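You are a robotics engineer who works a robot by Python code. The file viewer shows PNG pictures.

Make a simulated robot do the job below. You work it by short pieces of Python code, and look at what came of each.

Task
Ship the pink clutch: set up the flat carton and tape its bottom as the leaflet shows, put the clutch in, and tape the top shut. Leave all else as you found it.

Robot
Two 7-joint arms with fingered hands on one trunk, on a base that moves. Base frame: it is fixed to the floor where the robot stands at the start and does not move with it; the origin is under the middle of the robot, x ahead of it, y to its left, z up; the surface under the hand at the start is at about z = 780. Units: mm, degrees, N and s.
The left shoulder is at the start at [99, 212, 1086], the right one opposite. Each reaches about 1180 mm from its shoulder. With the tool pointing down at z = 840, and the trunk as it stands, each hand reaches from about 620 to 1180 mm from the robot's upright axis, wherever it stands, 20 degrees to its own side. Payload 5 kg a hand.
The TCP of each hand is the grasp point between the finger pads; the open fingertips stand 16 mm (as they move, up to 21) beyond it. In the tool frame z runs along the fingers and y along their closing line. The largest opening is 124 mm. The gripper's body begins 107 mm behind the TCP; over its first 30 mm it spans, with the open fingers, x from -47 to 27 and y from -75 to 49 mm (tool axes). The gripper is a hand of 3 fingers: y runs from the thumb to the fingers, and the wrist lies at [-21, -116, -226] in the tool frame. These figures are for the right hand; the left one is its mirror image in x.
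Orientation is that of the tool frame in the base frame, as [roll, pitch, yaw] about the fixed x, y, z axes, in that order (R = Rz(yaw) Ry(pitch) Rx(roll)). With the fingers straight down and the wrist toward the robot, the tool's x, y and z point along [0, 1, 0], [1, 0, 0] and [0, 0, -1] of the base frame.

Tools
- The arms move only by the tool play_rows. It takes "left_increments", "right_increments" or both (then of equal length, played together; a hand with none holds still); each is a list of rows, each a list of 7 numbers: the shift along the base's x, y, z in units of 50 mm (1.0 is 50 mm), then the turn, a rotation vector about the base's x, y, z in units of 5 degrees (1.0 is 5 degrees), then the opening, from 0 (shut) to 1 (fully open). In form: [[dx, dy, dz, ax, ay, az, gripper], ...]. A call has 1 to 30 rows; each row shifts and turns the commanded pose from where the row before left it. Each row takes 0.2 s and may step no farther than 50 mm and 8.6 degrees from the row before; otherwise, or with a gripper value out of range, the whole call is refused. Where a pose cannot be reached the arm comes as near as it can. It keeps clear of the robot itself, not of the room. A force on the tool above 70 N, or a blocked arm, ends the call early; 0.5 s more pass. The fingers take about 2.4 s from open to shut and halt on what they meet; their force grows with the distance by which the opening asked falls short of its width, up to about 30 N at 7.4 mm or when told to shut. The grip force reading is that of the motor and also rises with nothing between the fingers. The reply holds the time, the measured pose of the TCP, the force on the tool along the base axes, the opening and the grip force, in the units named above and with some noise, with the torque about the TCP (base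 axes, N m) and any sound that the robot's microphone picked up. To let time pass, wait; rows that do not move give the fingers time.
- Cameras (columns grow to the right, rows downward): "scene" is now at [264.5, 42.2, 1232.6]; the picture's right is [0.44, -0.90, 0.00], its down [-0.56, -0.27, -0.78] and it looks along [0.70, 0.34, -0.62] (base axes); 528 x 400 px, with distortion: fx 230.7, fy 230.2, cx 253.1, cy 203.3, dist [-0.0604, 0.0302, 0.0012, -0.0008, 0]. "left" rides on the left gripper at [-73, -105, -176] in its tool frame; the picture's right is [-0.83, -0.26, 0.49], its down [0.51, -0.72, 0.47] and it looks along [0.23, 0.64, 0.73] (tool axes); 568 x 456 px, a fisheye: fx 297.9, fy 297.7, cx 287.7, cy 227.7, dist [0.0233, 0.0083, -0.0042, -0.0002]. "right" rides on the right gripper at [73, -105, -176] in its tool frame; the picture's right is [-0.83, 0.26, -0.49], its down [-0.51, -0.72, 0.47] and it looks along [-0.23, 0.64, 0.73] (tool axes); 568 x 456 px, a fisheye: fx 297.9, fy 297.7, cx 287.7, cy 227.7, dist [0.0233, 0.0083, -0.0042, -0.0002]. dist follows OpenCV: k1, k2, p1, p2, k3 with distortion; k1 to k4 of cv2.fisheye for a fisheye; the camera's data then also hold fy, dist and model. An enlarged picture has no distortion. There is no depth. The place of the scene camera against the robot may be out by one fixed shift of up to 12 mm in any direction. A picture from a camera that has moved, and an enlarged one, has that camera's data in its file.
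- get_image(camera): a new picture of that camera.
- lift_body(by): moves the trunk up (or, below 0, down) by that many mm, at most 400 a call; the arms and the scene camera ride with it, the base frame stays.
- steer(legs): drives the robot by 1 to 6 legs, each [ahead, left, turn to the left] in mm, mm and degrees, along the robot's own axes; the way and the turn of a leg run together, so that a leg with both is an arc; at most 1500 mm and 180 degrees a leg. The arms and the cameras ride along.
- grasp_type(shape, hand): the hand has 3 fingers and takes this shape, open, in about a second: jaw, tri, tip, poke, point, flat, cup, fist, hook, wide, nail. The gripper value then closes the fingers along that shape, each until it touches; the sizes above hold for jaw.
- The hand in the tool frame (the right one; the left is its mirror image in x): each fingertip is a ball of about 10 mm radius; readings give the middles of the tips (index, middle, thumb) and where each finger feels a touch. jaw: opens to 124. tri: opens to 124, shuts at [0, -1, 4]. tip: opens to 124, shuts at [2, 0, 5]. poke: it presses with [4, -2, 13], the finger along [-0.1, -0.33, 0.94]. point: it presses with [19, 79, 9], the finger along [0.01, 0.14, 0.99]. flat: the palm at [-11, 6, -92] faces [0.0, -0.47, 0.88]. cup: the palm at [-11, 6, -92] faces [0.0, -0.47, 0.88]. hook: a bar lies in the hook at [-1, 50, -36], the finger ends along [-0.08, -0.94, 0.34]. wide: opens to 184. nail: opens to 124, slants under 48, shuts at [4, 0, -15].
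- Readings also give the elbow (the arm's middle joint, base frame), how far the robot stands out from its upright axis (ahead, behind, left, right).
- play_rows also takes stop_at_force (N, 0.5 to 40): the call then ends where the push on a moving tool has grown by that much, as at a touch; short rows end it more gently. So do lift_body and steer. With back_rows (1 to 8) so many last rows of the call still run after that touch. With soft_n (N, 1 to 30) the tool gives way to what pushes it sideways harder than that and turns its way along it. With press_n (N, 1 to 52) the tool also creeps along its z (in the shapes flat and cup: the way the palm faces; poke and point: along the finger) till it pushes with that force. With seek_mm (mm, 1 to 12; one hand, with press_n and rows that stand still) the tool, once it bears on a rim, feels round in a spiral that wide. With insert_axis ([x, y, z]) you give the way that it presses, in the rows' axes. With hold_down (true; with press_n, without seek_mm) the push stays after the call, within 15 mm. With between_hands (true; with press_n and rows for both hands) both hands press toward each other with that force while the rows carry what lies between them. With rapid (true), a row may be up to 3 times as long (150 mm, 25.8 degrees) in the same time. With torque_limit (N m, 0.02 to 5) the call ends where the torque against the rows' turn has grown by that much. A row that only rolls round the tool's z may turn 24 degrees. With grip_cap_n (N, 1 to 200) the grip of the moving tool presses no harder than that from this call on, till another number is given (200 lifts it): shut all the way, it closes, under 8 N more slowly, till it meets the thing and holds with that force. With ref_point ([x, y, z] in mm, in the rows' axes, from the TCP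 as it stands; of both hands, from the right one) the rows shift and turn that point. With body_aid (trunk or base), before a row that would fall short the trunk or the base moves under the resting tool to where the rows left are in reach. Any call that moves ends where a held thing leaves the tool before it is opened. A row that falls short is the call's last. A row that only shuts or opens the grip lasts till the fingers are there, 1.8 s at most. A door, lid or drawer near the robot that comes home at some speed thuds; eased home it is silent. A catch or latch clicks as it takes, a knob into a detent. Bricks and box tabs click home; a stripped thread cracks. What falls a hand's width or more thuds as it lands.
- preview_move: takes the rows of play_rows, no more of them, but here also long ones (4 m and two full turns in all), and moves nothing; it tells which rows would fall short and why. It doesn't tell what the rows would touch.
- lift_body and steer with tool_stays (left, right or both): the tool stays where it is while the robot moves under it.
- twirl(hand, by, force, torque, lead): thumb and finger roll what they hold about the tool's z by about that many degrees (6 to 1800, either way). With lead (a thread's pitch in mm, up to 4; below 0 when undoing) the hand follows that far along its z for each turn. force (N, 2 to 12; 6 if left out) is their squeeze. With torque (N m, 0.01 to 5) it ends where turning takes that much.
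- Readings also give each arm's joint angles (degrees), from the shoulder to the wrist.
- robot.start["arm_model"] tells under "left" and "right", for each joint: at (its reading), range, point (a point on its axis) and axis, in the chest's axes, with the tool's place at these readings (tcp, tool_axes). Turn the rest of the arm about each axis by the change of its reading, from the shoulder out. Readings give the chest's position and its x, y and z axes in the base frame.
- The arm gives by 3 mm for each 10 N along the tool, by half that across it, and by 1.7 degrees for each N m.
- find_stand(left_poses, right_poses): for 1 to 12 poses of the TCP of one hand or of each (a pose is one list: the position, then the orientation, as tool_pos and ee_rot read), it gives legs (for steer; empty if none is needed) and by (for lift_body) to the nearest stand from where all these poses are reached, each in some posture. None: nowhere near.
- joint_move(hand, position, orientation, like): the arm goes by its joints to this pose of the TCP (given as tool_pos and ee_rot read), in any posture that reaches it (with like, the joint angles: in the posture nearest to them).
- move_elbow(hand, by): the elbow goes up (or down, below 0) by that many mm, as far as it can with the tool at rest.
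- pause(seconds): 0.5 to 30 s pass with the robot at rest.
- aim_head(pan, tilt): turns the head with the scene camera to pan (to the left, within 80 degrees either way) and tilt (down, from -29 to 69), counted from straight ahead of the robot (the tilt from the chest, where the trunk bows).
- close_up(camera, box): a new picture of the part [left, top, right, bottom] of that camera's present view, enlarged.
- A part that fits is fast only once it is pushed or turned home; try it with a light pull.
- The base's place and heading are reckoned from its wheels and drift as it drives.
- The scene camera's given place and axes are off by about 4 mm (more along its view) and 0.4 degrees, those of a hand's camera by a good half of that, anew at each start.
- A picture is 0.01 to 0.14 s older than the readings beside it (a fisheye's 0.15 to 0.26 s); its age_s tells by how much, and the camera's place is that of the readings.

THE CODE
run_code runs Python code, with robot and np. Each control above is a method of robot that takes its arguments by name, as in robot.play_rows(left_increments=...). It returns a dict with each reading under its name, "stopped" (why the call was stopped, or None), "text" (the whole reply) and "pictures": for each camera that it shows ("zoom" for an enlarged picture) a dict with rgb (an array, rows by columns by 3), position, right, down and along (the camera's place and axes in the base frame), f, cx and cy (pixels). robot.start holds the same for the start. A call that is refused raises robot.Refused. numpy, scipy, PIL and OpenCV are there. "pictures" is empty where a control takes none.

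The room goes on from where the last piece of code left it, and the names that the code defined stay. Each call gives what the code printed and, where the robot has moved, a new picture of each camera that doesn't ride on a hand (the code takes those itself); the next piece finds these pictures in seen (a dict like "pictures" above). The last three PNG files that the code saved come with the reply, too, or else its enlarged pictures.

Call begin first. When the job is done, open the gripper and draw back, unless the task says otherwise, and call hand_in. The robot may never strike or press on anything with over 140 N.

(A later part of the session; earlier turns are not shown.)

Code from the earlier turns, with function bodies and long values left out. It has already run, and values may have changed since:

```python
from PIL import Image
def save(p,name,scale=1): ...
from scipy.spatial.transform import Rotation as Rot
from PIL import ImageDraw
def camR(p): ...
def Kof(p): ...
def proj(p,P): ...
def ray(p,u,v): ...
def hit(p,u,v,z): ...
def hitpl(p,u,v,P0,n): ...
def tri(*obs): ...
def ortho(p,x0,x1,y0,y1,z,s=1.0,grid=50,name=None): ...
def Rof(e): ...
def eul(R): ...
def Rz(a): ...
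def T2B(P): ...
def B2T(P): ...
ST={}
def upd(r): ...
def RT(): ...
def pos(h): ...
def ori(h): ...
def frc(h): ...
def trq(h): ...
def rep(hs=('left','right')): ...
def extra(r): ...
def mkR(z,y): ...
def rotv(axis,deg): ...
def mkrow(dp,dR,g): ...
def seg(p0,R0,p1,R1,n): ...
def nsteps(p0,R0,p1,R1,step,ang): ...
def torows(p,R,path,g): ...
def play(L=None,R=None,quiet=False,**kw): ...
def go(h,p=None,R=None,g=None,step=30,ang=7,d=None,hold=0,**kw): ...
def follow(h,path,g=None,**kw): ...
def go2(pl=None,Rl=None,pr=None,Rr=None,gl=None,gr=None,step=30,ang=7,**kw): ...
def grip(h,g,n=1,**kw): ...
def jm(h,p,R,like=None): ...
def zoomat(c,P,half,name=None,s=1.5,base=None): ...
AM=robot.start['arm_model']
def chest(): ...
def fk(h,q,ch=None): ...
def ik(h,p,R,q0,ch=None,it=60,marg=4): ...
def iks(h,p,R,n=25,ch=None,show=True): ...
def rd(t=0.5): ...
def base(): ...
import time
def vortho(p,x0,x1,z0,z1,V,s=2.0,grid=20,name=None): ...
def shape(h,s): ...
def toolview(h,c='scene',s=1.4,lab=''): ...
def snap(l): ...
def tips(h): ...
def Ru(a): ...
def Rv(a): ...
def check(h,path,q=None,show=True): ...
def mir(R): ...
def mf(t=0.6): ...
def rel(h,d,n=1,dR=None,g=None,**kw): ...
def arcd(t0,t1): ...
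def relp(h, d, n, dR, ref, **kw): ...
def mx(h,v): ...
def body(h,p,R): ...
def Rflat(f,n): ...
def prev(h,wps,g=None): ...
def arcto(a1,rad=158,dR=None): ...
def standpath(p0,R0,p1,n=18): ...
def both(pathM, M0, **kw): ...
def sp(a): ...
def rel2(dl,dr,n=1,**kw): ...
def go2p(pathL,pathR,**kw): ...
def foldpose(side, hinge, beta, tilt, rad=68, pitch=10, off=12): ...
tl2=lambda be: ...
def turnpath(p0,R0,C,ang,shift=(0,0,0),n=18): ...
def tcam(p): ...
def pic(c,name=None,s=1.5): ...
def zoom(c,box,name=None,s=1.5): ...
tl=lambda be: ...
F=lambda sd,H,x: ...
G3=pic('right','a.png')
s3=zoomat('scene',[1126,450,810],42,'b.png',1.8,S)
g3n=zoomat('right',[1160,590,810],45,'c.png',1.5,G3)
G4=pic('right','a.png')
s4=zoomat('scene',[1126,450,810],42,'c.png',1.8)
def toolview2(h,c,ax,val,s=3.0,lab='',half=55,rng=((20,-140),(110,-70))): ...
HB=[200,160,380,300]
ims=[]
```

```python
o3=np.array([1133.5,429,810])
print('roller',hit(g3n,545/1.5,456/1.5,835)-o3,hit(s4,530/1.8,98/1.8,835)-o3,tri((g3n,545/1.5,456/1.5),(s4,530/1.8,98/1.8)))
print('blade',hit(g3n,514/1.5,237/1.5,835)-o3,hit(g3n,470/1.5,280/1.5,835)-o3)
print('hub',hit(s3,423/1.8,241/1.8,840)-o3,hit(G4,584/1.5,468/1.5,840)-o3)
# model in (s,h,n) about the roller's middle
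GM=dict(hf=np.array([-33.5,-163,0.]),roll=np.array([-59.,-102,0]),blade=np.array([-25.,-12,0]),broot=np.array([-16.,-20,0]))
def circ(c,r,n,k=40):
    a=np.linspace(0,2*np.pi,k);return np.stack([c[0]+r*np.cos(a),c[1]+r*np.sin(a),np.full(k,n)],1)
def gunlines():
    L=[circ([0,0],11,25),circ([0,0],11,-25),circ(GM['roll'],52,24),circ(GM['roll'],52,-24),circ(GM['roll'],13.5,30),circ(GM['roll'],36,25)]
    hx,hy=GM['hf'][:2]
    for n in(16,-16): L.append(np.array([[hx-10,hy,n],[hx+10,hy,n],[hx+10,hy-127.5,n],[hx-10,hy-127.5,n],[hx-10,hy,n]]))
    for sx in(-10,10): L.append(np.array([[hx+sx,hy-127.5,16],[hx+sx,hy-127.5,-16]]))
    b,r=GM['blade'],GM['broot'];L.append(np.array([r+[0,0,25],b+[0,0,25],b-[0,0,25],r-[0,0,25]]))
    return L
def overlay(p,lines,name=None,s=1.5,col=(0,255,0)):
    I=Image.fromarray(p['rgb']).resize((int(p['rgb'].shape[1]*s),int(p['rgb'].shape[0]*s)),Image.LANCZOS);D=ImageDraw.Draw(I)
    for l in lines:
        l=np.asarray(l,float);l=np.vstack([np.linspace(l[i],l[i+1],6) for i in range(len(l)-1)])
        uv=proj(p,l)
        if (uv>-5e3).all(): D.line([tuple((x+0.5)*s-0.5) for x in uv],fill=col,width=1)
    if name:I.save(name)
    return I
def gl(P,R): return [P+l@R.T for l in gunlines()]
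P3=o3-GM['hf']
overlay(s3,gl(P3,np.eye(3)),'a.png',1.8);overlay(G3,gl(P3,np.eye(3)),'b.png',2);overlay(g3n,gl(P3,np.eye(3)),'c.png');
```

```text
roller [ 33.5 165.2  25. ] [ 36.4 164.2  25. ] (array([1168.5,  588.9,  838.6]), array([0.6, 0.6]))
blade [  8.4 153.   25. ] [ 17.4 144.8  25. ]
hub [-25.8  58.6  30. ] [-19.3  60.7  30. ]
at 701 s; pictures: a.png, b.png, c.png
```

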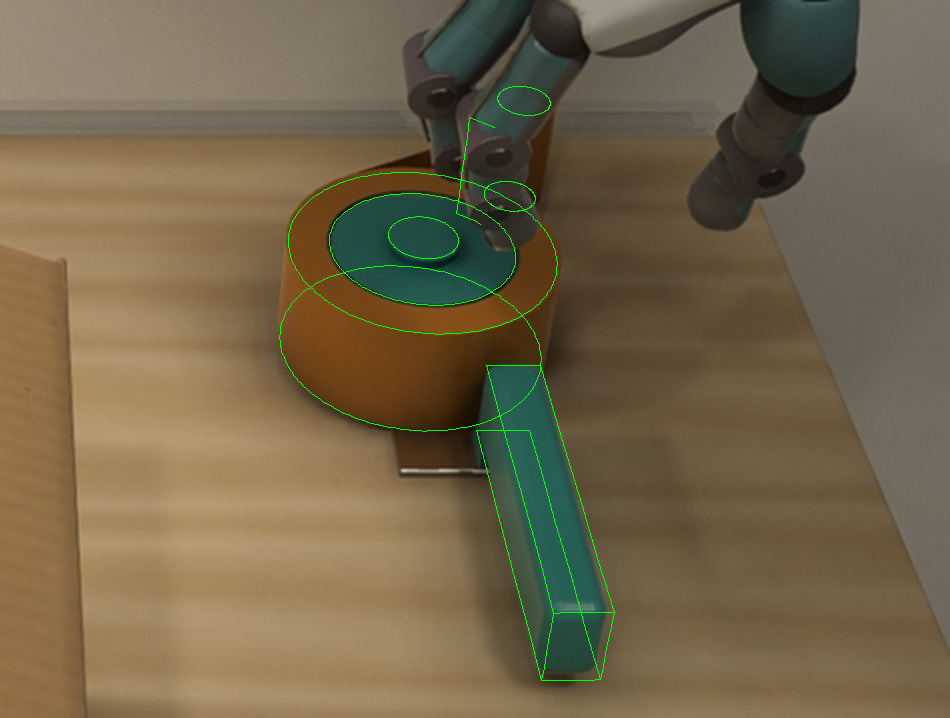

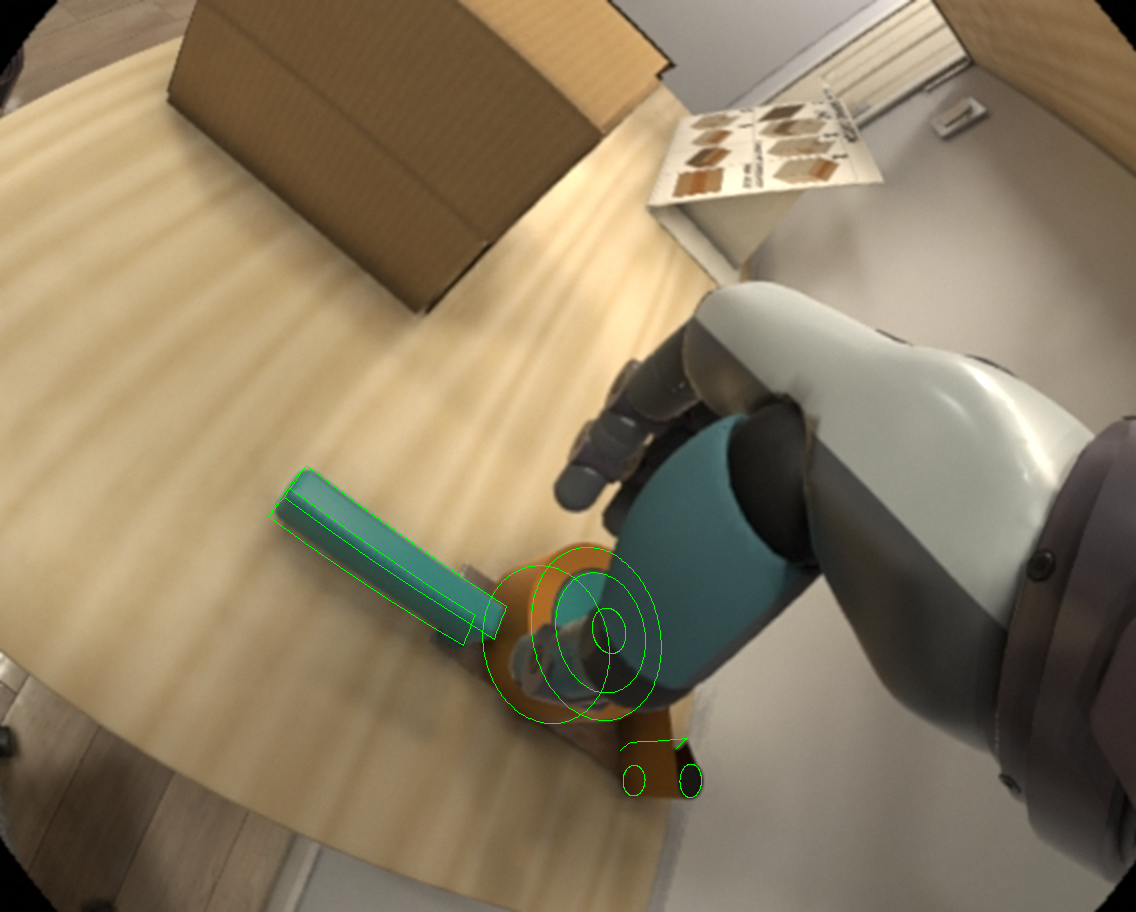

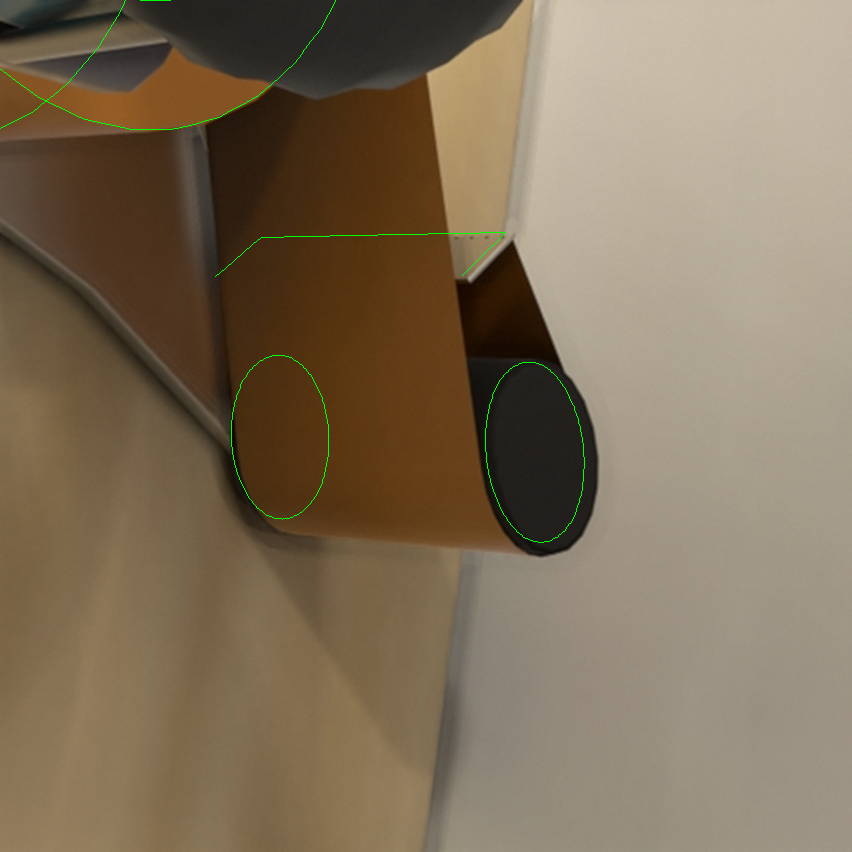

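```python
from scipy.optimize import least_squares
GM=dict(hf=np.array([-34.5,-164,0.]),roll=np.array([-59.5,-104,0]),blade=np.array([-25.,-12,0]),broot=np.array([-16.,-20,0]))
def gunlines():
    L=[circ([0,0],12,26),circ([0,0],12,-26),circ(GM['roll'],53,24),circ(GM['roll'],53,-24),circ(GM['roll'],13.5,30),circ(GM['roll'],36,25)]
    hx,hy=GM['hf'][:2]
    for n in(16,-16): L.append(np.array([[hx-10,hy,n],[hx+10,hy,n],[hx+10,hy-127.5,n],[hx-10,hy-127.5,n],[hx-10,hy,n]]))
    for sx in(-10,10): L.append(np.array([[hx+sx,hy-127.5,16],[hx+sx,hy-127.5,-16]]))
    b,r=GM['blade'],GM['broot'];L.append(np.array([r+[0,0,25],b+[0,0,25],b-[0,0,25],r-[0,0,25]]))
    return L
KP=dict(hub=GM['roll']+[0,0,30],rtop=np.array([0,0,26.]),rbot=np.array([0,0,-26.]),butt=GM['hf']+[0,-127.5,0],bt=GM['hf']+[10,-127.5,16],bb=GM['hf']+[10,-127.5,-16],btip=GM['blade']+[0,0,25],bbot=GM['blade']-[0,0,25])
def fitgun(obs,P0,R0):
    def f(x):
        R=Rot.from_rotvec(x[3:]).as_matrix()@R0;P=P0+x[:3];e=[]
        for p,k,u,v in obs:
            X=P+R@(KP[k] if isinstance(k,str) else np.array(k,float));d=ray(p,u,v);w=X-p['position'];e+=list(w-d*(w@d))
        return np.array(e)
    o=least_squares(f,np.zeros(6));print('resid',np.linalg.norm(o.fun.reshape(-1,3),axis=1))
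    return P0+o.x[:3],Rot.from_rotvec(o.x[3:]).as_matrix()@R0
sz=zoomat('scene',[1133,40,880],60);hz=zoom('right',HB)
P,R=fitgun([(sz,'hub',327/1.6,249/1.6),(sz,'rtop',360/1.6,46/1.6),(sz,'butt',582/1.6,606/1.6),(hz,'bt',80,165),(hz,'bb',57,322)],np.array([1150,160,880.]),np.eye(3))
GP=ori('right').T@(P-pos('right'));GRm=ori('right').T@R;print(P,R.round(2),GP,GRm.round(2))
overlay(sz,gl(P,R),'a.png',1.6);overlay(hz,gl(P,R),'b.png',1.2);
```

```text
resid [1.  0.6 1.5 1.4 0.9]
[1142.   179.8  902.3] [[ 0.8 -0.1 -0.6]
 [ 0.2  1.  -0. ]
 [ 0.6 -0.1  0.8]] [-205.4   18.1 -148.3] [[-0.1 -0.9  0.3]
 [-0.9  0.2  0.4]
 [-0.4 -0.3 -0.9]]
at 701 s; pictures: a.png, b.png
```

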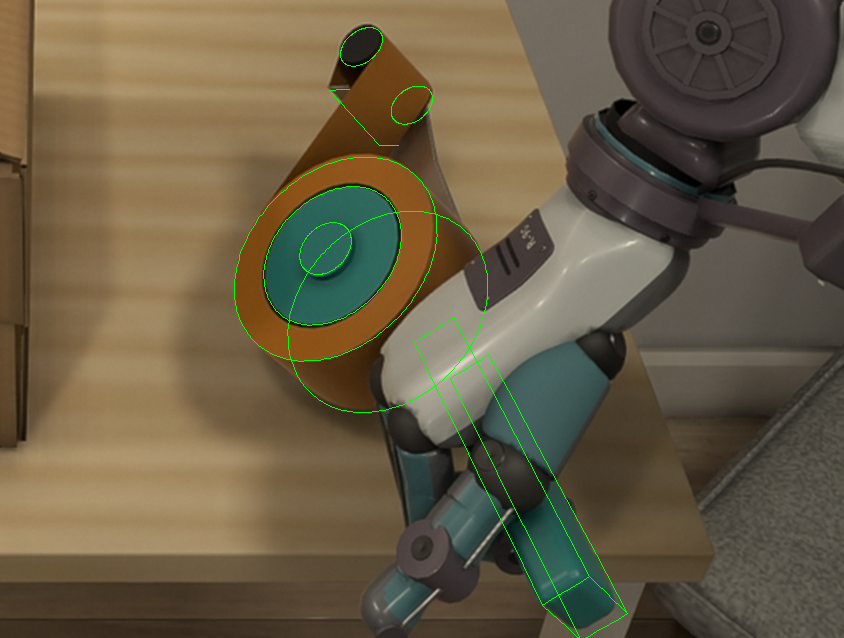

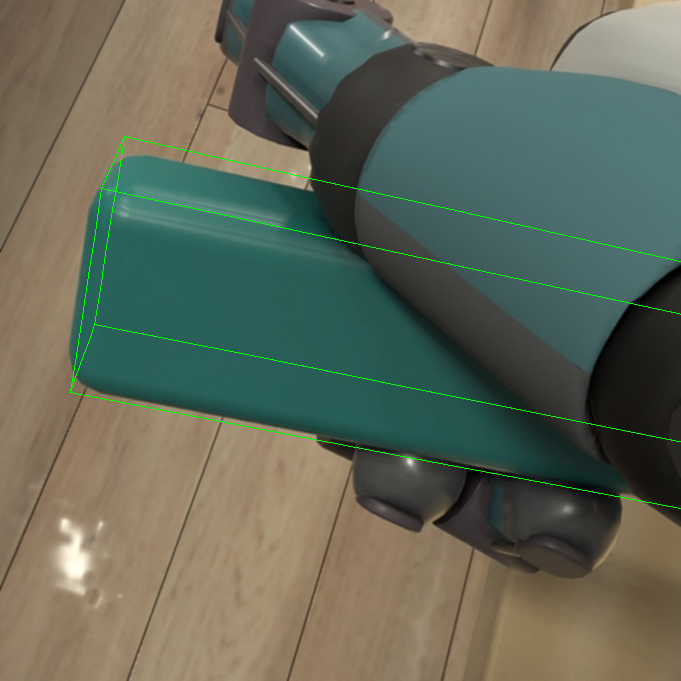

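```python
RG0=np.array([[0,0,1],[-1,0,0],[0,-1,0.]])  # columns s,h,n
def gunR(phi): return Ru(-phi)@RG0
def handof(P,Rg):
    R=Rg@GRm.T;return np.array(P,float)-R@GP,R
def gunnow():
    return pos('right')+ori('right')@GP,ori('right')@GRm
def tapepath(U,Vf,Vn,Zt):
    W=[([U,Vf+12,Zt-50],30),([U,Vf+12,Zt],30),([U,Vf,Zt+12],25),([U,(Vf+Vn)/2,Zt+12],15),([U,Vn,Zt+12],-50),([U,Vn-12,Zt],-60),([U,Vn-12,Zt-50],-60),([U,Vn-20,Zt-60],-20)]
    out=[]
    for (a,pa),(b,pb) in zip(W[:-1],W[1:]):
        for f in np.linspace(0,1,6): out.append(handof(np.array(a)*(1-f)+np.array(b)*f,gunR(pa*(1-f)+pb*f)))
    return out
print(base(),chest()[0])
for Zt in(975,884):
    pa=tapepath(862,306,53,Zt)
    for i in(0,17,29,35,41): print({k:v for k,v in body('right',*pa[i]).items() if k in('cam','wrist','knuckle')})
    o=iks('right',*pa[0],n=30,show=False)
    for m,q,pts in o[:6]:
        print(np.round(q),end=' ');check('right',pa[:36],q)
```

```text
[ 960.3 -647.    89.3] [ 961.  -604.1 1283.6]
{'cam': array([ 935.,  366., 1218.]), 'wrist': array([ 942.,  284., 1150.]), 'knuckle': array([ 892.,  464., 1077.])}
{'cam': array([ 935.,  150., 1282.]), 'wrist': array([ 942.,   88., 1195.]), 'knuckle': array([ 892.,  281., 1171.])}
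{'cam': array([ 935., -252., 1023.]), 'wrist': array([ 942., -184.,  941.]), 'knuckle': array([ 892., -111., 1121.])}
{'cam': array([ 935., -252.,  973.]), 'wrist': array([ 942., -184.,  891.]), 'knuckle': array([ 892., -111., 1071.])}
{'cam': array([ 935., -161., 1140.]), 'wrist': array([ 942., -161., 1033.]), 'knuckle': array([ 892.,   11., 1125.])}
[107.  -2. -96.  28. -86.  11. -58.] check right err 16.0 margin 4 q [  37.   16.  -49.  107. -160.  -42. -114.] elbow [1281. -461.  826.]
[ 109.   -2. -102.   28.  101.  -10.  121.] check right err 0.2 margin 4 q [ 16. -19. -15. 107. -52.  55. 124.] elbow [1008. -617.  826.]
[101.  -3. -68.  28.  69. -19. 118.] check right err 0.3 margin 4 q [ 16. -19. -15. 107. -52.  55. 124.] elbow [1008. -617.  826.]
[ 112.   -4. -117.   28.  -55.    7.  -69.] check right err 0.2 margin 4 q [ 110.    9. -140.  107.  -83. -111. -153.] elbow [1233. -116. 1218.]
[  95.   -7.  -40.   27. -130.   25.  -72.] check right err 16.0 margin 4 q [  37.   16.  -49.  107. -160.  -42. -114.] elbow [1281. -461.  826.]
[ 95.  -8. -37.  27.  48. -25. 107.] check right err 0.1 margin 14 q [ 19.  -9. -23. 107. -37.  47. 113.] elbow [1086. -593.  804.]
{'cam': array([ 935.,  366., 1127.]), 'wrist': array([ 942.,  284., 1059.]), 'knuckle': array([892., 464., 986.])}
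{'cam': array([ 935.,  150., 1191.]), 'wrist': array([ 942.,   88., 1104.]), 'knuckle': array([ 892.,  281., 1080.])}
{'cam': array([ 935., -252.,  932.]), 'wrist': array([ 942., -184.,  850.]), 'knuckle': array([ 892., -111., 1030.])}
{'cam': array([ 935., -252.,  882.]), 'wrist': array([ 942., -184.,  800.]), 'knuckle': array([ 892., -111.,  980.])}
{'cam': array([ 935., -161., 1049.]), 'wrist': array([ 942., -161.,  942.]), 'knuckle': array([ 892.,   11., 1034.])}
at 701 s; pictures: none, as the robot has not moved
```

```python
def tapepath(U,Vf,Vn,Zt,n=4):
    W=[([U,Vf+25,Zt-52],8),([U,Vf+12,Zt],8),([U,Vf,Zt+12],10),([U,Vn+110,Zt+12],5),([U,Vn,Zt+12],-55),([U,Vn-12,Zt-50],-55),([U,Vn-25,Zt-60],-15)]
    out=[]
    for (a,pa),(b,pb) in zip(W[:-1],W[1:]):
        for f in np.linspace(0,1,n+1)[1:]: out.append(handof(np.array(a)*(1-f)+np.array(b)*f,gunR(pa*(1-f)+pb*f)))
    return out
def ikn(h,p,R,q0,ch,it=40):
    # IK with a pull toward mid-range joints
    rg=np.array(AM[h]['range']);mid=rg.mean(1);half=(rg[:,1]-rg[:,0])/2;q=np.array(q0,float)
    for k in range(it):
        P,Q,pts,axs=fk(h,q,ch);e=np.r_[(p-P)/300,Rot.from_matrix(R@Q.T).as_rotvec()]
        J=np.vstack([np.cross(axs,P-pts).T/300,axs.T]);Jp=J.T@np.linalg.inv(J@J.T+0.001*np.eye(6))
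        g=-((q-mid)/half)**5*0.25*(k<it-8)
        dq=np.degrees(Jp@e+(np.eye(7)-Jp@J)@g);dq*=min(1,15/max(np.abs(dq).max(),1e-9));q=np.clip(q+dq,rg[:,0],rg[:,1])
        if k>=it-8 and np.linalg.norm(e)<1e-3: break
    P,Q,pts,axs=fk(h,q,ch)
    return q,np.linalg.norm(p-P)+3*np.degrees(Rot.from_matrix(R@Q.T).magnitude()),np.minimum(q-rg[:,0],rg[:,1]-q).min(),pts
def score(h,path,ch,seeds):
    best=None
    for q in seeds:
        mm=99;qs=[];el=[]
        for i,(p,R) in enumerate(path):
            q,e,m,pts=ikn(h,p,R,q,ch,40 if i==0 else 14);mm=min(mm,m if e<3 else -e);qs.append(q);el.append(pts[3])
        if best is None or mm>best[0]: best=(mm,np.array(qs),np.array(el))
    return best
cp,cR=chest();t0=time.time()
seeds=[[80,10,-50,60,40,-30,60],[80,10,-50,60,-40,30,120]]
for Zt in(975,884):
  for U in(650,760,870):
    for V in(-560,-640):
        ch=(np.array([U,V+43,cp[2]]),cR);b=score('right',tapepath(862,306,53,Zt,3),ch,seeds)
        print(Zt,U,V,round(b[0]),b[1][0].round(),b[1][8].round(),b[1][14].round(),b[2][0].round(),b[2][14].round())
print(time.time()-t0)
```

```text
975 650 -560 9 [ 64.  21. -17.  84.  56. -31.  91.] [ 48.  19.  -4. 115.  44. -45. 101.] [ 15.  52. -29. 125.  34.  55.  77.] [1028. -185.  956.] [1227. -520.  965.]
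975 650 -640 19 [ 76.  21. -27.  67.  71. -24.  79.] [ 57.  24. -13. 103.  47. -37. 102.] [ 27.  48. -32. 117.  35.  53.  81.] [1024. -209. 1020.] [1208. -538.  946.]
975 760 -560 8 [ 64.  10. -17.  85.  40. -33.  98.] [ 50.   9. -11. 116.  29. -47. 106.] [ 18.  36. -32. 126.  22.  43.  78.] [1051. -170.  937.] [1234. -516.  874.]
975 760 -640 18 [ 75.  11. -24.  68.  52. -24.  91.] [ 58.  11. -14. 103.  32. -41. 105.] [ 28.  34. -34. 118.  26.  43.  80.] [1056. -196. 1002.] [1225. -523.  872.]
975 870 -560 11 [ 65.   2. -21.  83.  26. -32. 106.] [ 52.   2. -20. 114.  15. -47. 113.] [ 19.  19. -36. 123.   6.  35.  83.] [1088. -159.  940.] [1222. -516.  817.]
975 870 -640 21 [ 75.   2. -24.  65.  36. -23. 100.] [ 59.   2. -20. 101.  19. -41. 111.] [ 28.  19. -36. 115.  11.  36.  83.] [1088. -186. 1004.] [1219. -519.  820.]
884 650 -560 17 [ 61.  24. -23.  80.  66. -21.  82.] [ 42.  22.  -8. 112.  48. -34.  96.] [ 17.  49. -35. 114.  29.  64.  79.] [1045. -208.  943.] [1207. -518.  943.]
884 650 -640 26 [ 71.  19. -26.  61.  87. -20.  59.] [ 52.  26. -16.  99.  51. -27.  97.] [ 28.  46. -39. 106.  31.  63.  82.] [1008. -224.  990.] [1192. -534.  930.]
884 760 -560 16 [ 60.  12. -20.  80.  47. -24.  91.] [ 43.  10. -12. 112.  32. -37. 100.] [ 18.  36. -37. 115.  20.  54.  77.] [1061. -196.  916.] [1233. -515.  873.]
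884 760 -640 25 [ 73.  14. -31.  62.  67. -15.  79.] [ 52.  12. -16. 100.  36. -32.  99.] [ 28.  34. -40. 107.  24.  54.  79.] [1070. -209.  988.] [1222. -525.  870.]
884 870 -560 19 [ 61.   2. -22.  78.  31. -23.  99.] [ 44.   2. -20. 110.  16. -37. 107.] [ 18.  21. -39. 112.   7.  47.  80.] [1090. -186.  914.] [1232. -520.  820.]
884 870 -640 25 [ 75.   7. -37.  59.  39. -11. 106.] [ 53.   2. -20.  97.  21. -32. 106.] [ 28.  20. -40. 105.  12.  48.  80.] [1120. -192.  998.] [1227. -524.  822.]
3.8301637172698975
at 701 s; pictures: none, as the robot has not moved
```

```python
P,R=gunnow();print(P)
def gpath(P0,R0,P1,R1,step=20,ang=5):
    n=nsteps(np.array(P0,float),R0,np.array(P1,float),R1,step,ang)
    return [handof(a,b) for a,b in seg(np.array(P0,float),R0,np.array(P1,float),R1,n)]
pa=gpath(P,R,[1130,230,980],R)+gpath([1130,230,980],R,[1090,230,900],gunR(8))
for i in range(0,len(pa),4): print(body('right',*pa[i]))
prev('right',pa[::2]+[pa[-1]]);check('right',pa);iks('right',*pa[-1]);
```

```text
[1142.   179.8  902.3]
{'cam': array([1221.,  -69., 1058.]), 'wrist': array([1230.,   35., 1079.]), 'heel': array([1224.,   -6., 1015.]), 'thumbbase': array([1202.,  -38.,  922.]), 'knuckle': array([1113.,  -21.,  926.])}
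{'cam': array([1211.,  -29., 1121.]), 'wrist': array([1220.,   76., 1141.]), 'heel': array([1215.,   34., 1077.]), 'thumbbase': array([1192.,    2.,  984.]), 'knuckle': array([1103.,   19.,  988.])}
{'cam': array([1169.,  -25., 1132.]), 'wrist': array([1207.,   75., 1135.]), 'heel': array([1179.,   30., 1079.]), 'thumbbase': array([1131.,   -5.,  998.]), 'knuckle': array([1052.,   35., 1014.])}
{'cam': array([1135.,  -10., 1148.]), 'wrist': array([1195.,   77., 1130.]), 'heel': array([1146.,   35., 1087.]), 'thumbbase': array([1076.,    6., 1021.]), 'knuckle': array([1013.,   66., 1044.])}
{'cam': array([1110.,   15., 1167.]), 'wrist': array([1184.,   81., 1125.]), 'heel': array([1119.,   49., 1099.]), 'thumbbase': array([1033.,   33., 1050.]), 'knuckle': array([ 992.,  109., 1074.])}
{'cam': array([1099.,   48., 1184.]), 'wrist': array([1176.,   88., 1121.]), 'heel': array([1102.,   71., 1111.]), 'thumbbase': array([1005.,   72., 1081.]), 'knuckle': array([ 989.,  159., 1099.])}
{'cam': array([1101.,   83., 1196.]), 'wrist': array([1171.,   95., 1116.]), 'heel': array([1094.,   97., 1121.]), 'thumbbase': array([ 997.,  120., 1108.]), 'knuckle': array([1006.,  209., 1116.])}
{'cam': array([1115.,  117., 1202.]), 'wrist': array([1168.,  102., 1110.]), 'heel': array([1097.,  125., 1128.]), 'thumbbase': array([1007.,  171., 1128.]), 'knuckle': array([1038.,  255., 1120.])}
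{'cam': array([1139.,  147., 1198.]), 'wrist': array([1168.,  109., 1103.]), 'heel': array([1109.,  151., 1128.]), 'thumbbase': array([1034.,  219., 1136.]), 'knuckle': array([1082.,  291., 1111.])}
every row is in reach
right fingertips at the last pose, as now bent (base frame): [[1551.0, 14.0, 1129.0], [1548.0, 5.0, 1105.0], [1617.0, 63.0, 1156.0]]
check right err 0.2 margin 25 q [ 65.  22. -30.  85.  40. -23. 111.] elbow [1338. -271.  956.]
   m 47 [66, 24, -33, 85, 38, -21, 117] elbow [1355. -268.  968.] wrist [1169.  114. 1095.]
   m 33 [60, 10, -14, 85, 46, -32, 90] elbow [1255. -282.  916.] wrist [1169.  114. 1095.]
   m 31 [94, 40, -82, 85, -30, -18, -141] elbow [1454. -221. 1147.] wrist [1169.  114. 1095.]
   m 30 [60, 10, -13, 85, -134, 33, -91] elbow [1250. -282.  914.] wrist [1169.  114. 1095.]
at 701 s; pictures: scene
```

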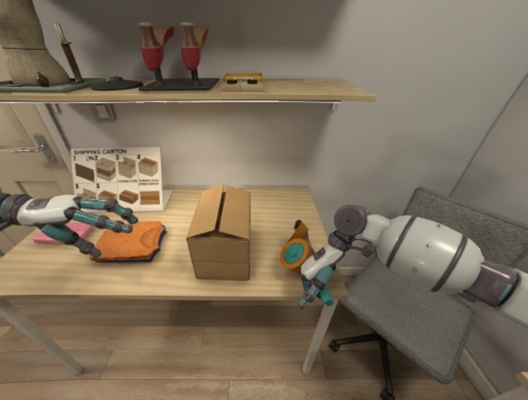

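```python
pa=gpath(P,R,[1170,230,980],R)+gpath([1170,230,980],R,[1130,230,900],gunR(8),ang=4)
follow('right',pa,quiet=True);print(mf(1.0),np.round(trq('right'),2),ST['right_fingertips']);rep('right')
def gshow(name,c='scene',half=70,at=None,s=1.6):
    P,R=gunnow();z=zoomat(c,P+R@[-20,-100,0] if at is None else at,half);overlay(z,gl(P,R),name,s);return z
sz=gshow('a.png');hz=zoom('right',HB);overlay(hz,gl(*gunnow()),'b.png',1.2);
```

```text
(array([-0.7,  0.4,  0. ]), array([-0.1,  0.2, -4.7])) [0.1 0.3 0. ] [[10.1, -10.0, -45.4], [-14.4, -8.8, -55.1], [63.8, 59.6, -53.7]]
t 712.3 stopped: None
  right p [1065.2  322.1 1128.4] z [-0.87, 0.45, 0.22] y [0.37, 0.87, -0.32] F [-0.1  0.2 -4.7] T [0.1, 0.29, 0.0] gap 9.6 gf 30.2 q [102, 43, -94, 85, 135, 19, 62]
at 712 s; pictures: scene, a.png, b.png
```

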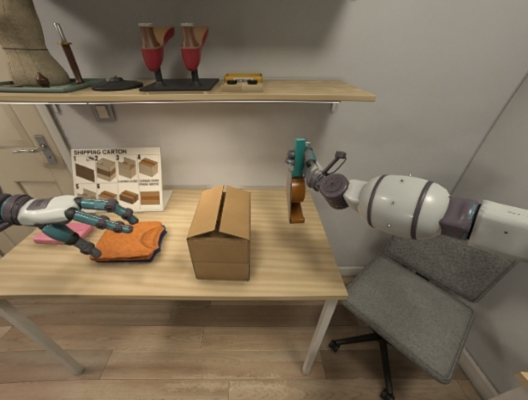

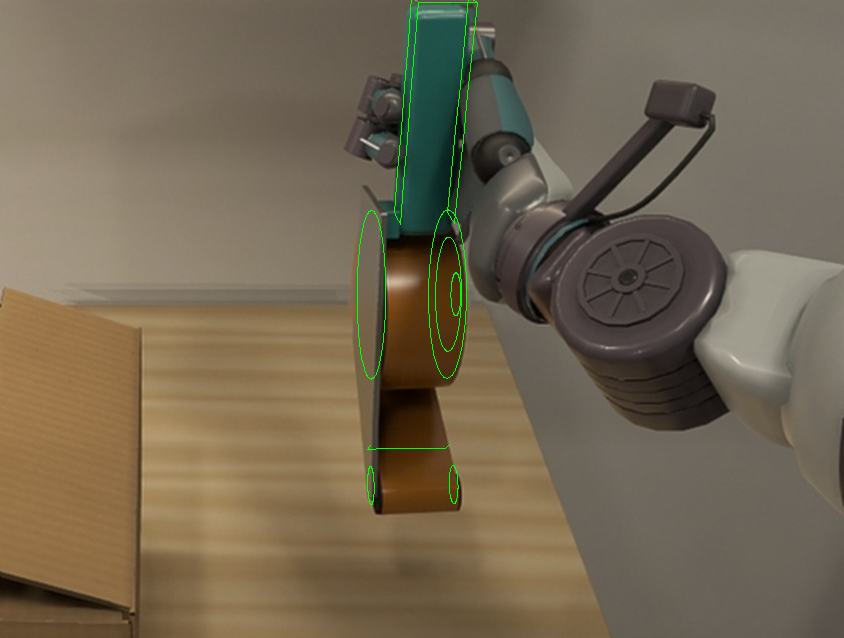

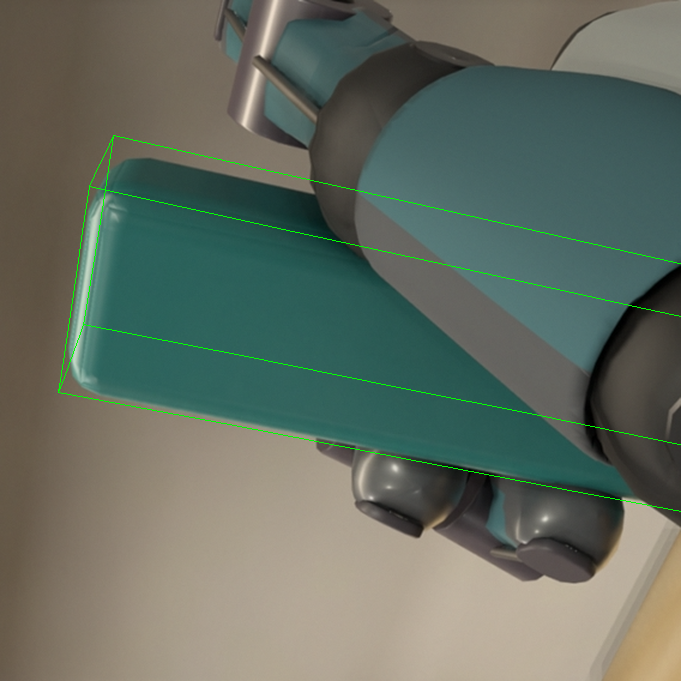

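```python
r=upd(robot.steer(legs=[[0,190,0.7]],tool_stays='both'));extra(r);print(base());rep()
shape('left','flat')
def flatpose(h,tip,yaw=10,slope=18,roll=0):
    f=np.array([np.cos(np.radians(yaw))*np.cos(np.radians(slope)),np.sin(np.radians(yaw))*np.cos(np.radians(slope)),-np.sin(np.radians(slope))])
    R=rotv(f,roll)@Rflat(f,[0,0,-1]);return np.array(tip,float)-R@mx(h,[-15,129,-23]),R
pf=flatpose('left',[872,215,1050]);print(body('left',*pf));iks('left',*pf)
prev('left',[flatpose('left',[760,130,1080]),pf,flatpose('left',[872,215,985]),flatpose('left',[800,180,985])])
```

```text
>> right_touch: [[12.0, -7.0, -50.8], [-12.3, -6.6, -61.3], [33.0, -3.3, -81.0]]
[ 768.7 -645.9   89.7]
t 717.6 stopped: None
  left p [ 643.8  -59.8 1078.3] z [0.64, 0.1, -0.76] y [0.76, 0.0, 0.64] F [-0.3  1.  -0.3] T [-0.04, -0.03, 0.01] gap 122.6 gf 0.1 q [81, 69, -64, 116, 148, -43, -79]
  right p [1068.4  320.2 1128. ] z [-0.86, 0.45, 0.23] y [0.37, 0.87, -0.32] F [ 0.7  0.1 -4. ] T [0.09, 0.26, -0.01] gap 9.5 gf 30.2 q [69, 46, -37, 79, 108, -15, 63]
{'cam': array([ 617.,   81., 1104.]), 'wrist': array([ 572.,  168., 1146.]), 'heel': array([ 621.,  156., 1088.]), 'thumbbase': array([ 697.,  164., 1022.]), 'knuckle': array([ 762.,  180., 1082.])}
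   m 55 [87, 33, -61, 78, 109, -56, -54] elbow [ 329. -199. 1104.] wrist [ 573.  169. 1146.]
   m 52 [98, 36, -80, 77, -55, 47, 120] elbow [ 309. -187. 1171.] wrist [ 573.  169. 1146.]
   m 47 [77, 25, -40, 78, 93, -68, -51] elbow [ 378. -213. 1030.] wrist [ 572.  169. 1146.]
   m 45 [75, 24, -38, 78, 91, -70, -51] elbow [ 387. -214. 1022.] wrist [ 573.  169. 1146.]
every row is in reach
left fingertips at the last pose, as now bent (base frame): [[1248.0, -50.0, 982.0], [1262.0, -20.0, 977.0], [1184.0, -86.0, 989.0]]
at 719 s; pictures: scene
```

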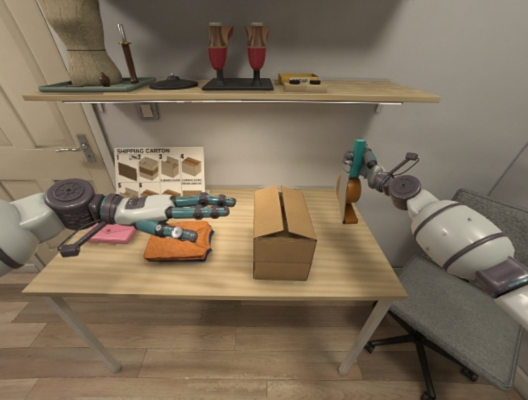

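```python
go('left',*flatpose('left',[740,250,1100],yaw=0,slope=15),quiet=True,hold=3);rep()
EL=pic('left','a.png');S=pic('scene')
sh=zoom('scene',[380,70,450,125],'b.png',1.5)
sz=gshow('c.png',half=60)
```

```text
t 721.7 stopped: None
  left p [ 633.4  234.6 1024.9] z [0.42, -0.0, -0.91] y [0.91, 0.0, 0.42] F [-0.5 -0.4 -0.3] T [0.0, -0.01, 0.01] gap 119.3 gf 0.0 q [99, 34, -72, 54, 135, -74, -80]
  right p [1068.9  319.5 1128.4] z [-0.86, 0.45, 0.23] y [0.37, 0.87, -0.32] F [-0.8  0.5 -4.2] T [0.1, 0.26, -0.01] gap 9.5 gf 29.8 q [68, 45, -37, 79, 108, -15, 63]
at 722 s; pictures: scene, a.png, b.png, c.png
```

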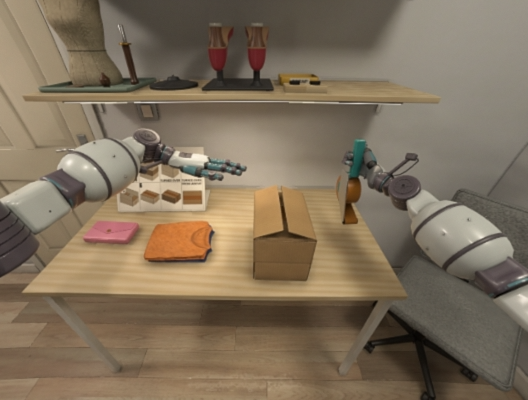

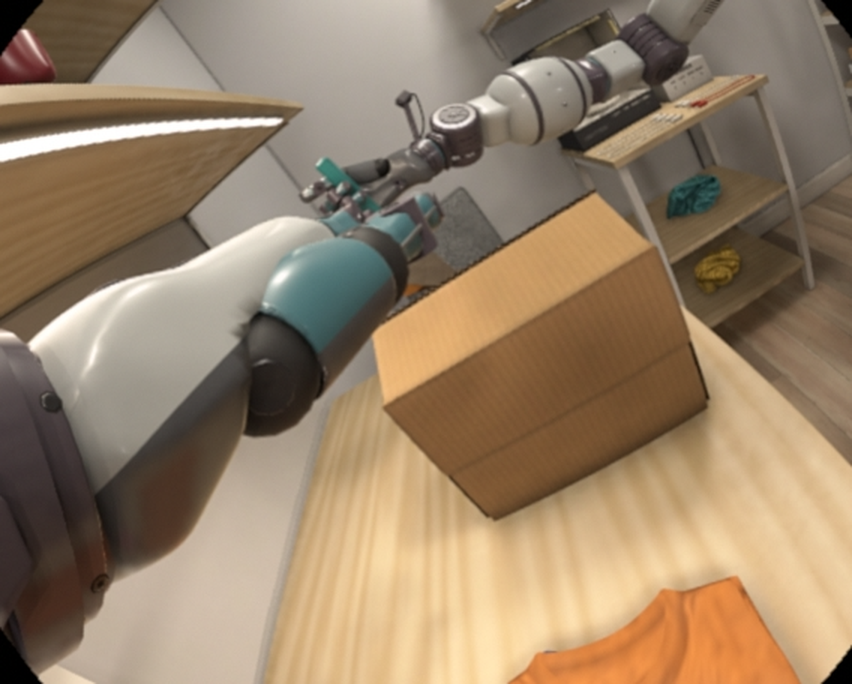

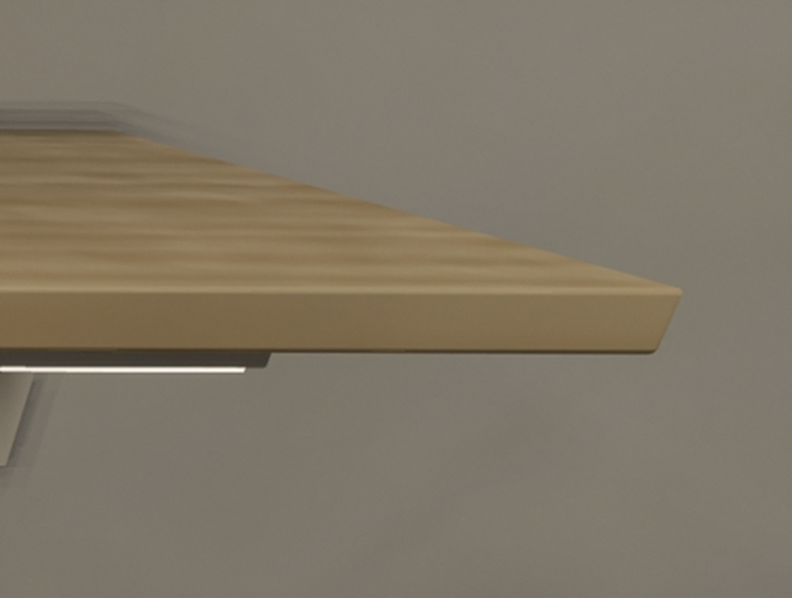

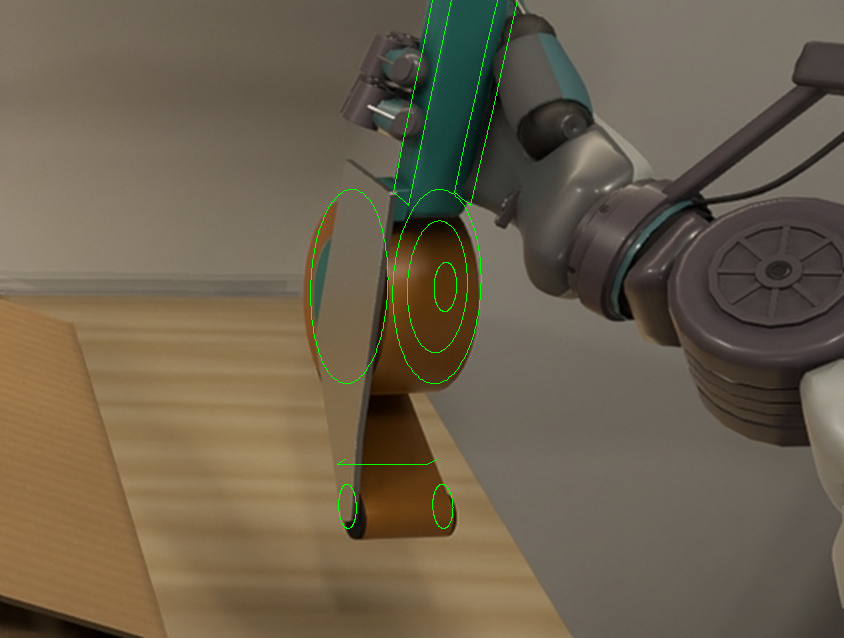

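```python
print('shelf',tri((sh,657/1.5,352/1.5),(EL,288/1.5,122/1.5)),tri((sh,683/1.5,290/1.5),(EL,302/1.5,107/1.5)))
def gmove(P1,R1,step=20,ang=5,**kw):
    P,R=gunnow();return follow('right',gpath(P,R,P1,R1,step,ang),**kw)
gmove([1100,130,1060],gunR(0),quiet=True);gmove([900,110,1060],gunR(0),quiet=True);rd(1);rep('right');print(B2T(ST['right_elbow']))
EL=pic('left','a.png');lz=gshow('b.png','left',half=70,s=1.6);sz=gshow('c.png',half=75,at=gunnow()[0]+[0,30,120])
```

```text
shelf (array([1383.4,  358.9, 1297.7]), array([10., 10.])) (array([1357.5,  318.2, 1310.4]), array([2., 2.]))
t 728.0 stopped: None
  right p [ 834.2  169.1 1297.1] z [-0.86, 0.41, 0.29] y [0.37, 0.91, -0.2] F [ 1.6  0.1 -4.5] T [0.04, 0.27, -0.03] gap 9.4 gf 30.1 q [61, 28, -23, 115, 26, -38, 129]
[1195.4 -298.2  953.5]
at 728 s; pictures: scene, a.png, b.png, c.png
```

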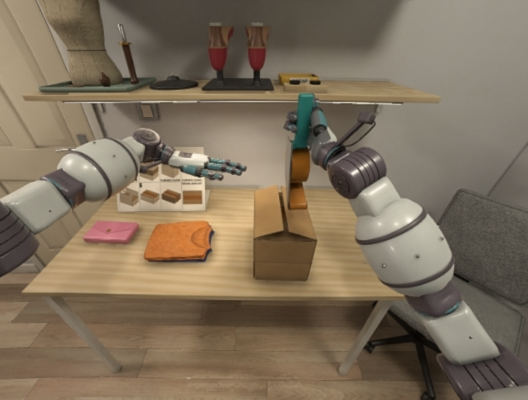

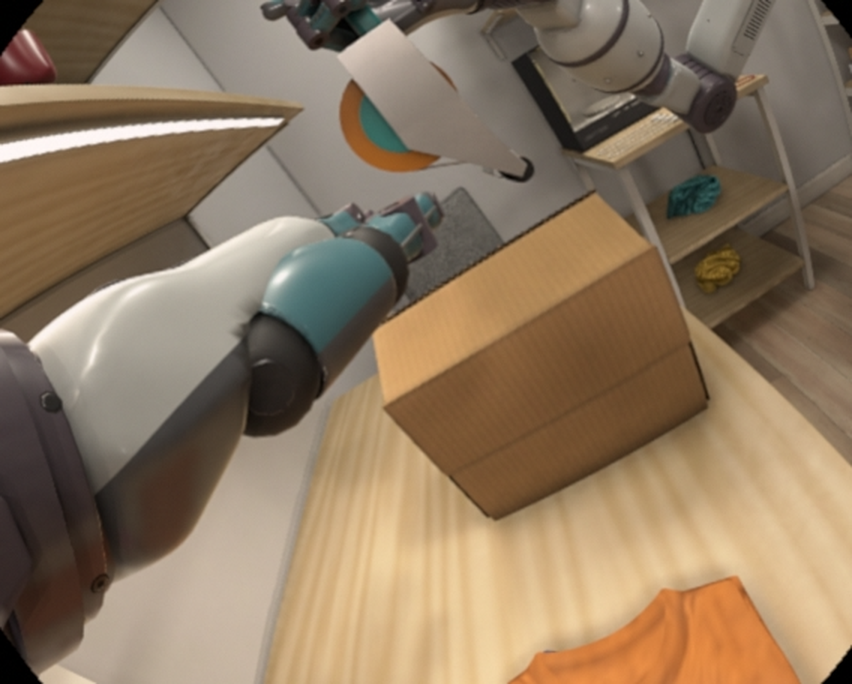

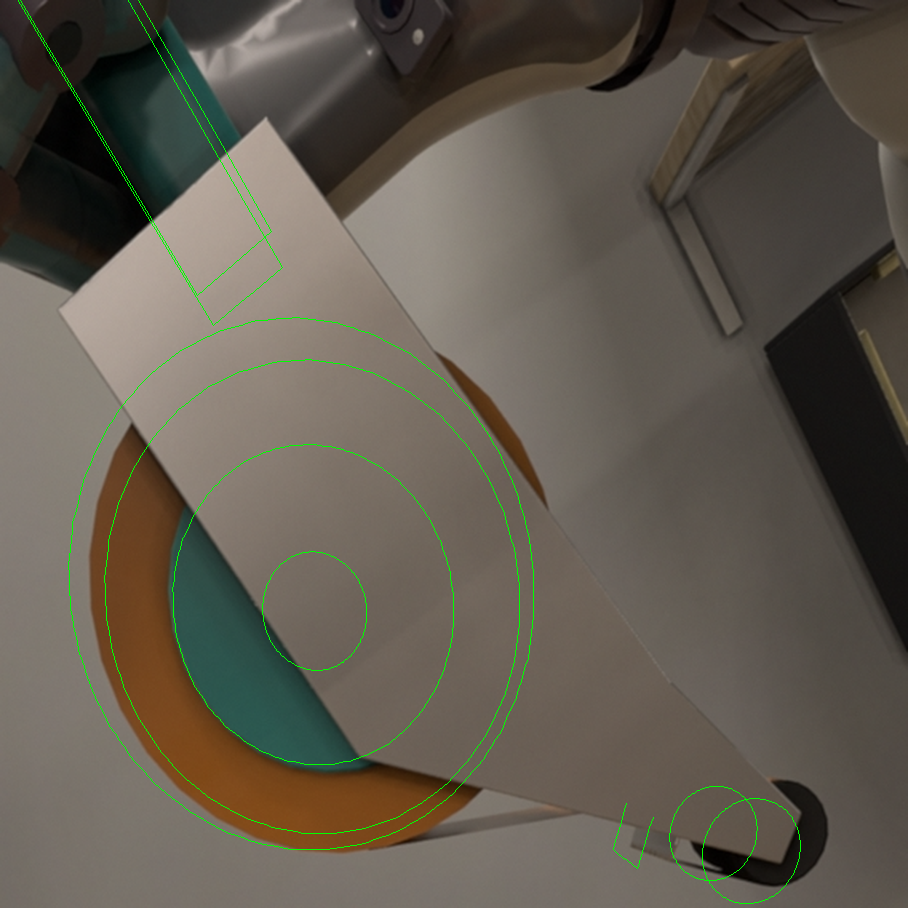

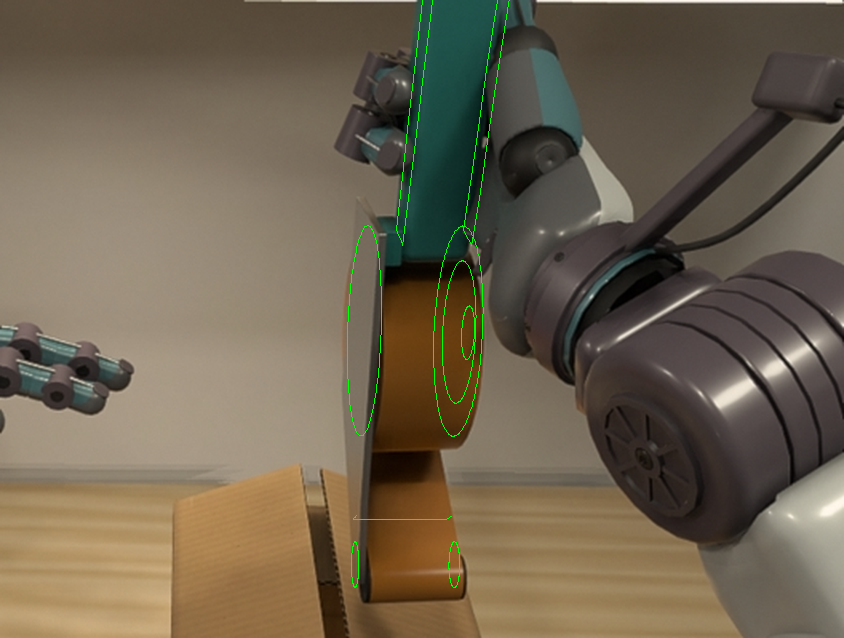

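```python
hz=zoom('right',HB)
KP['p1']=np.array([-24,-178,-30.]);KP['p2']=np.array([-74,-178,-30.]);KP['rollb']=GM['roll']+[0,0,-24]
obs=[(lz,'p1',266/1.6,117/1.6),(lz,'p2',59/1.6,311/1.6),(lz,'rbot',775/1.6,832/1.6),(lz,'rollb',322/1.6,587/1.6),(sz,'rbot',366/1.6,578/1.6),(sz,'rtop',461/1.6,576/1.6),(sz,'p2',358/1.6,197/1.6),(sz,'p1',383/1.6,234/1.6),(hz,'bt',78,165),(hz,'bb',55,322)]
P,R=fitgun(obs,*gunnow());print(P,R.round(3),P-gunnow()[0])
GP=ori('right').T@(P-pos('right'));GRm=ori('right').T@R;print(GP,GRm.round(2))
A=overlay(lz,gl(P,R),None,1.1);B=overlay(sz,gl(P,R),None,1.5)
I=Image.new('RGB',(A.width+B.width,A.height));I.paste(A,(0,0));I.paste(B,(A.width,0));I.save('a.png')
bz=zoomat('scene',[862,180,900],62,'b.png',1.8);lb=zoomat('left',[800,180,900],130,'c.png',1.6)
```

```text
resid [2.5 3.  1.9 3.1 1.  1.9 3.5 4.  2.7 3.1]
[ 901.3  104.4 1056.2] [[ 0.1 -0.   1. ]
 [-1.  -0.   0.1]
 [ 0.  -1.  -0. ]] [ 4.1 -7.1 -1.7]
[-206.    13.5 -155.3] [[-0.  -0.9  0.3]
 [-0.9  0.2  0.4]
 [-0.5 -0.3 -0.8]]
at 728 s; pictures: a.png, b.png, c.png
```

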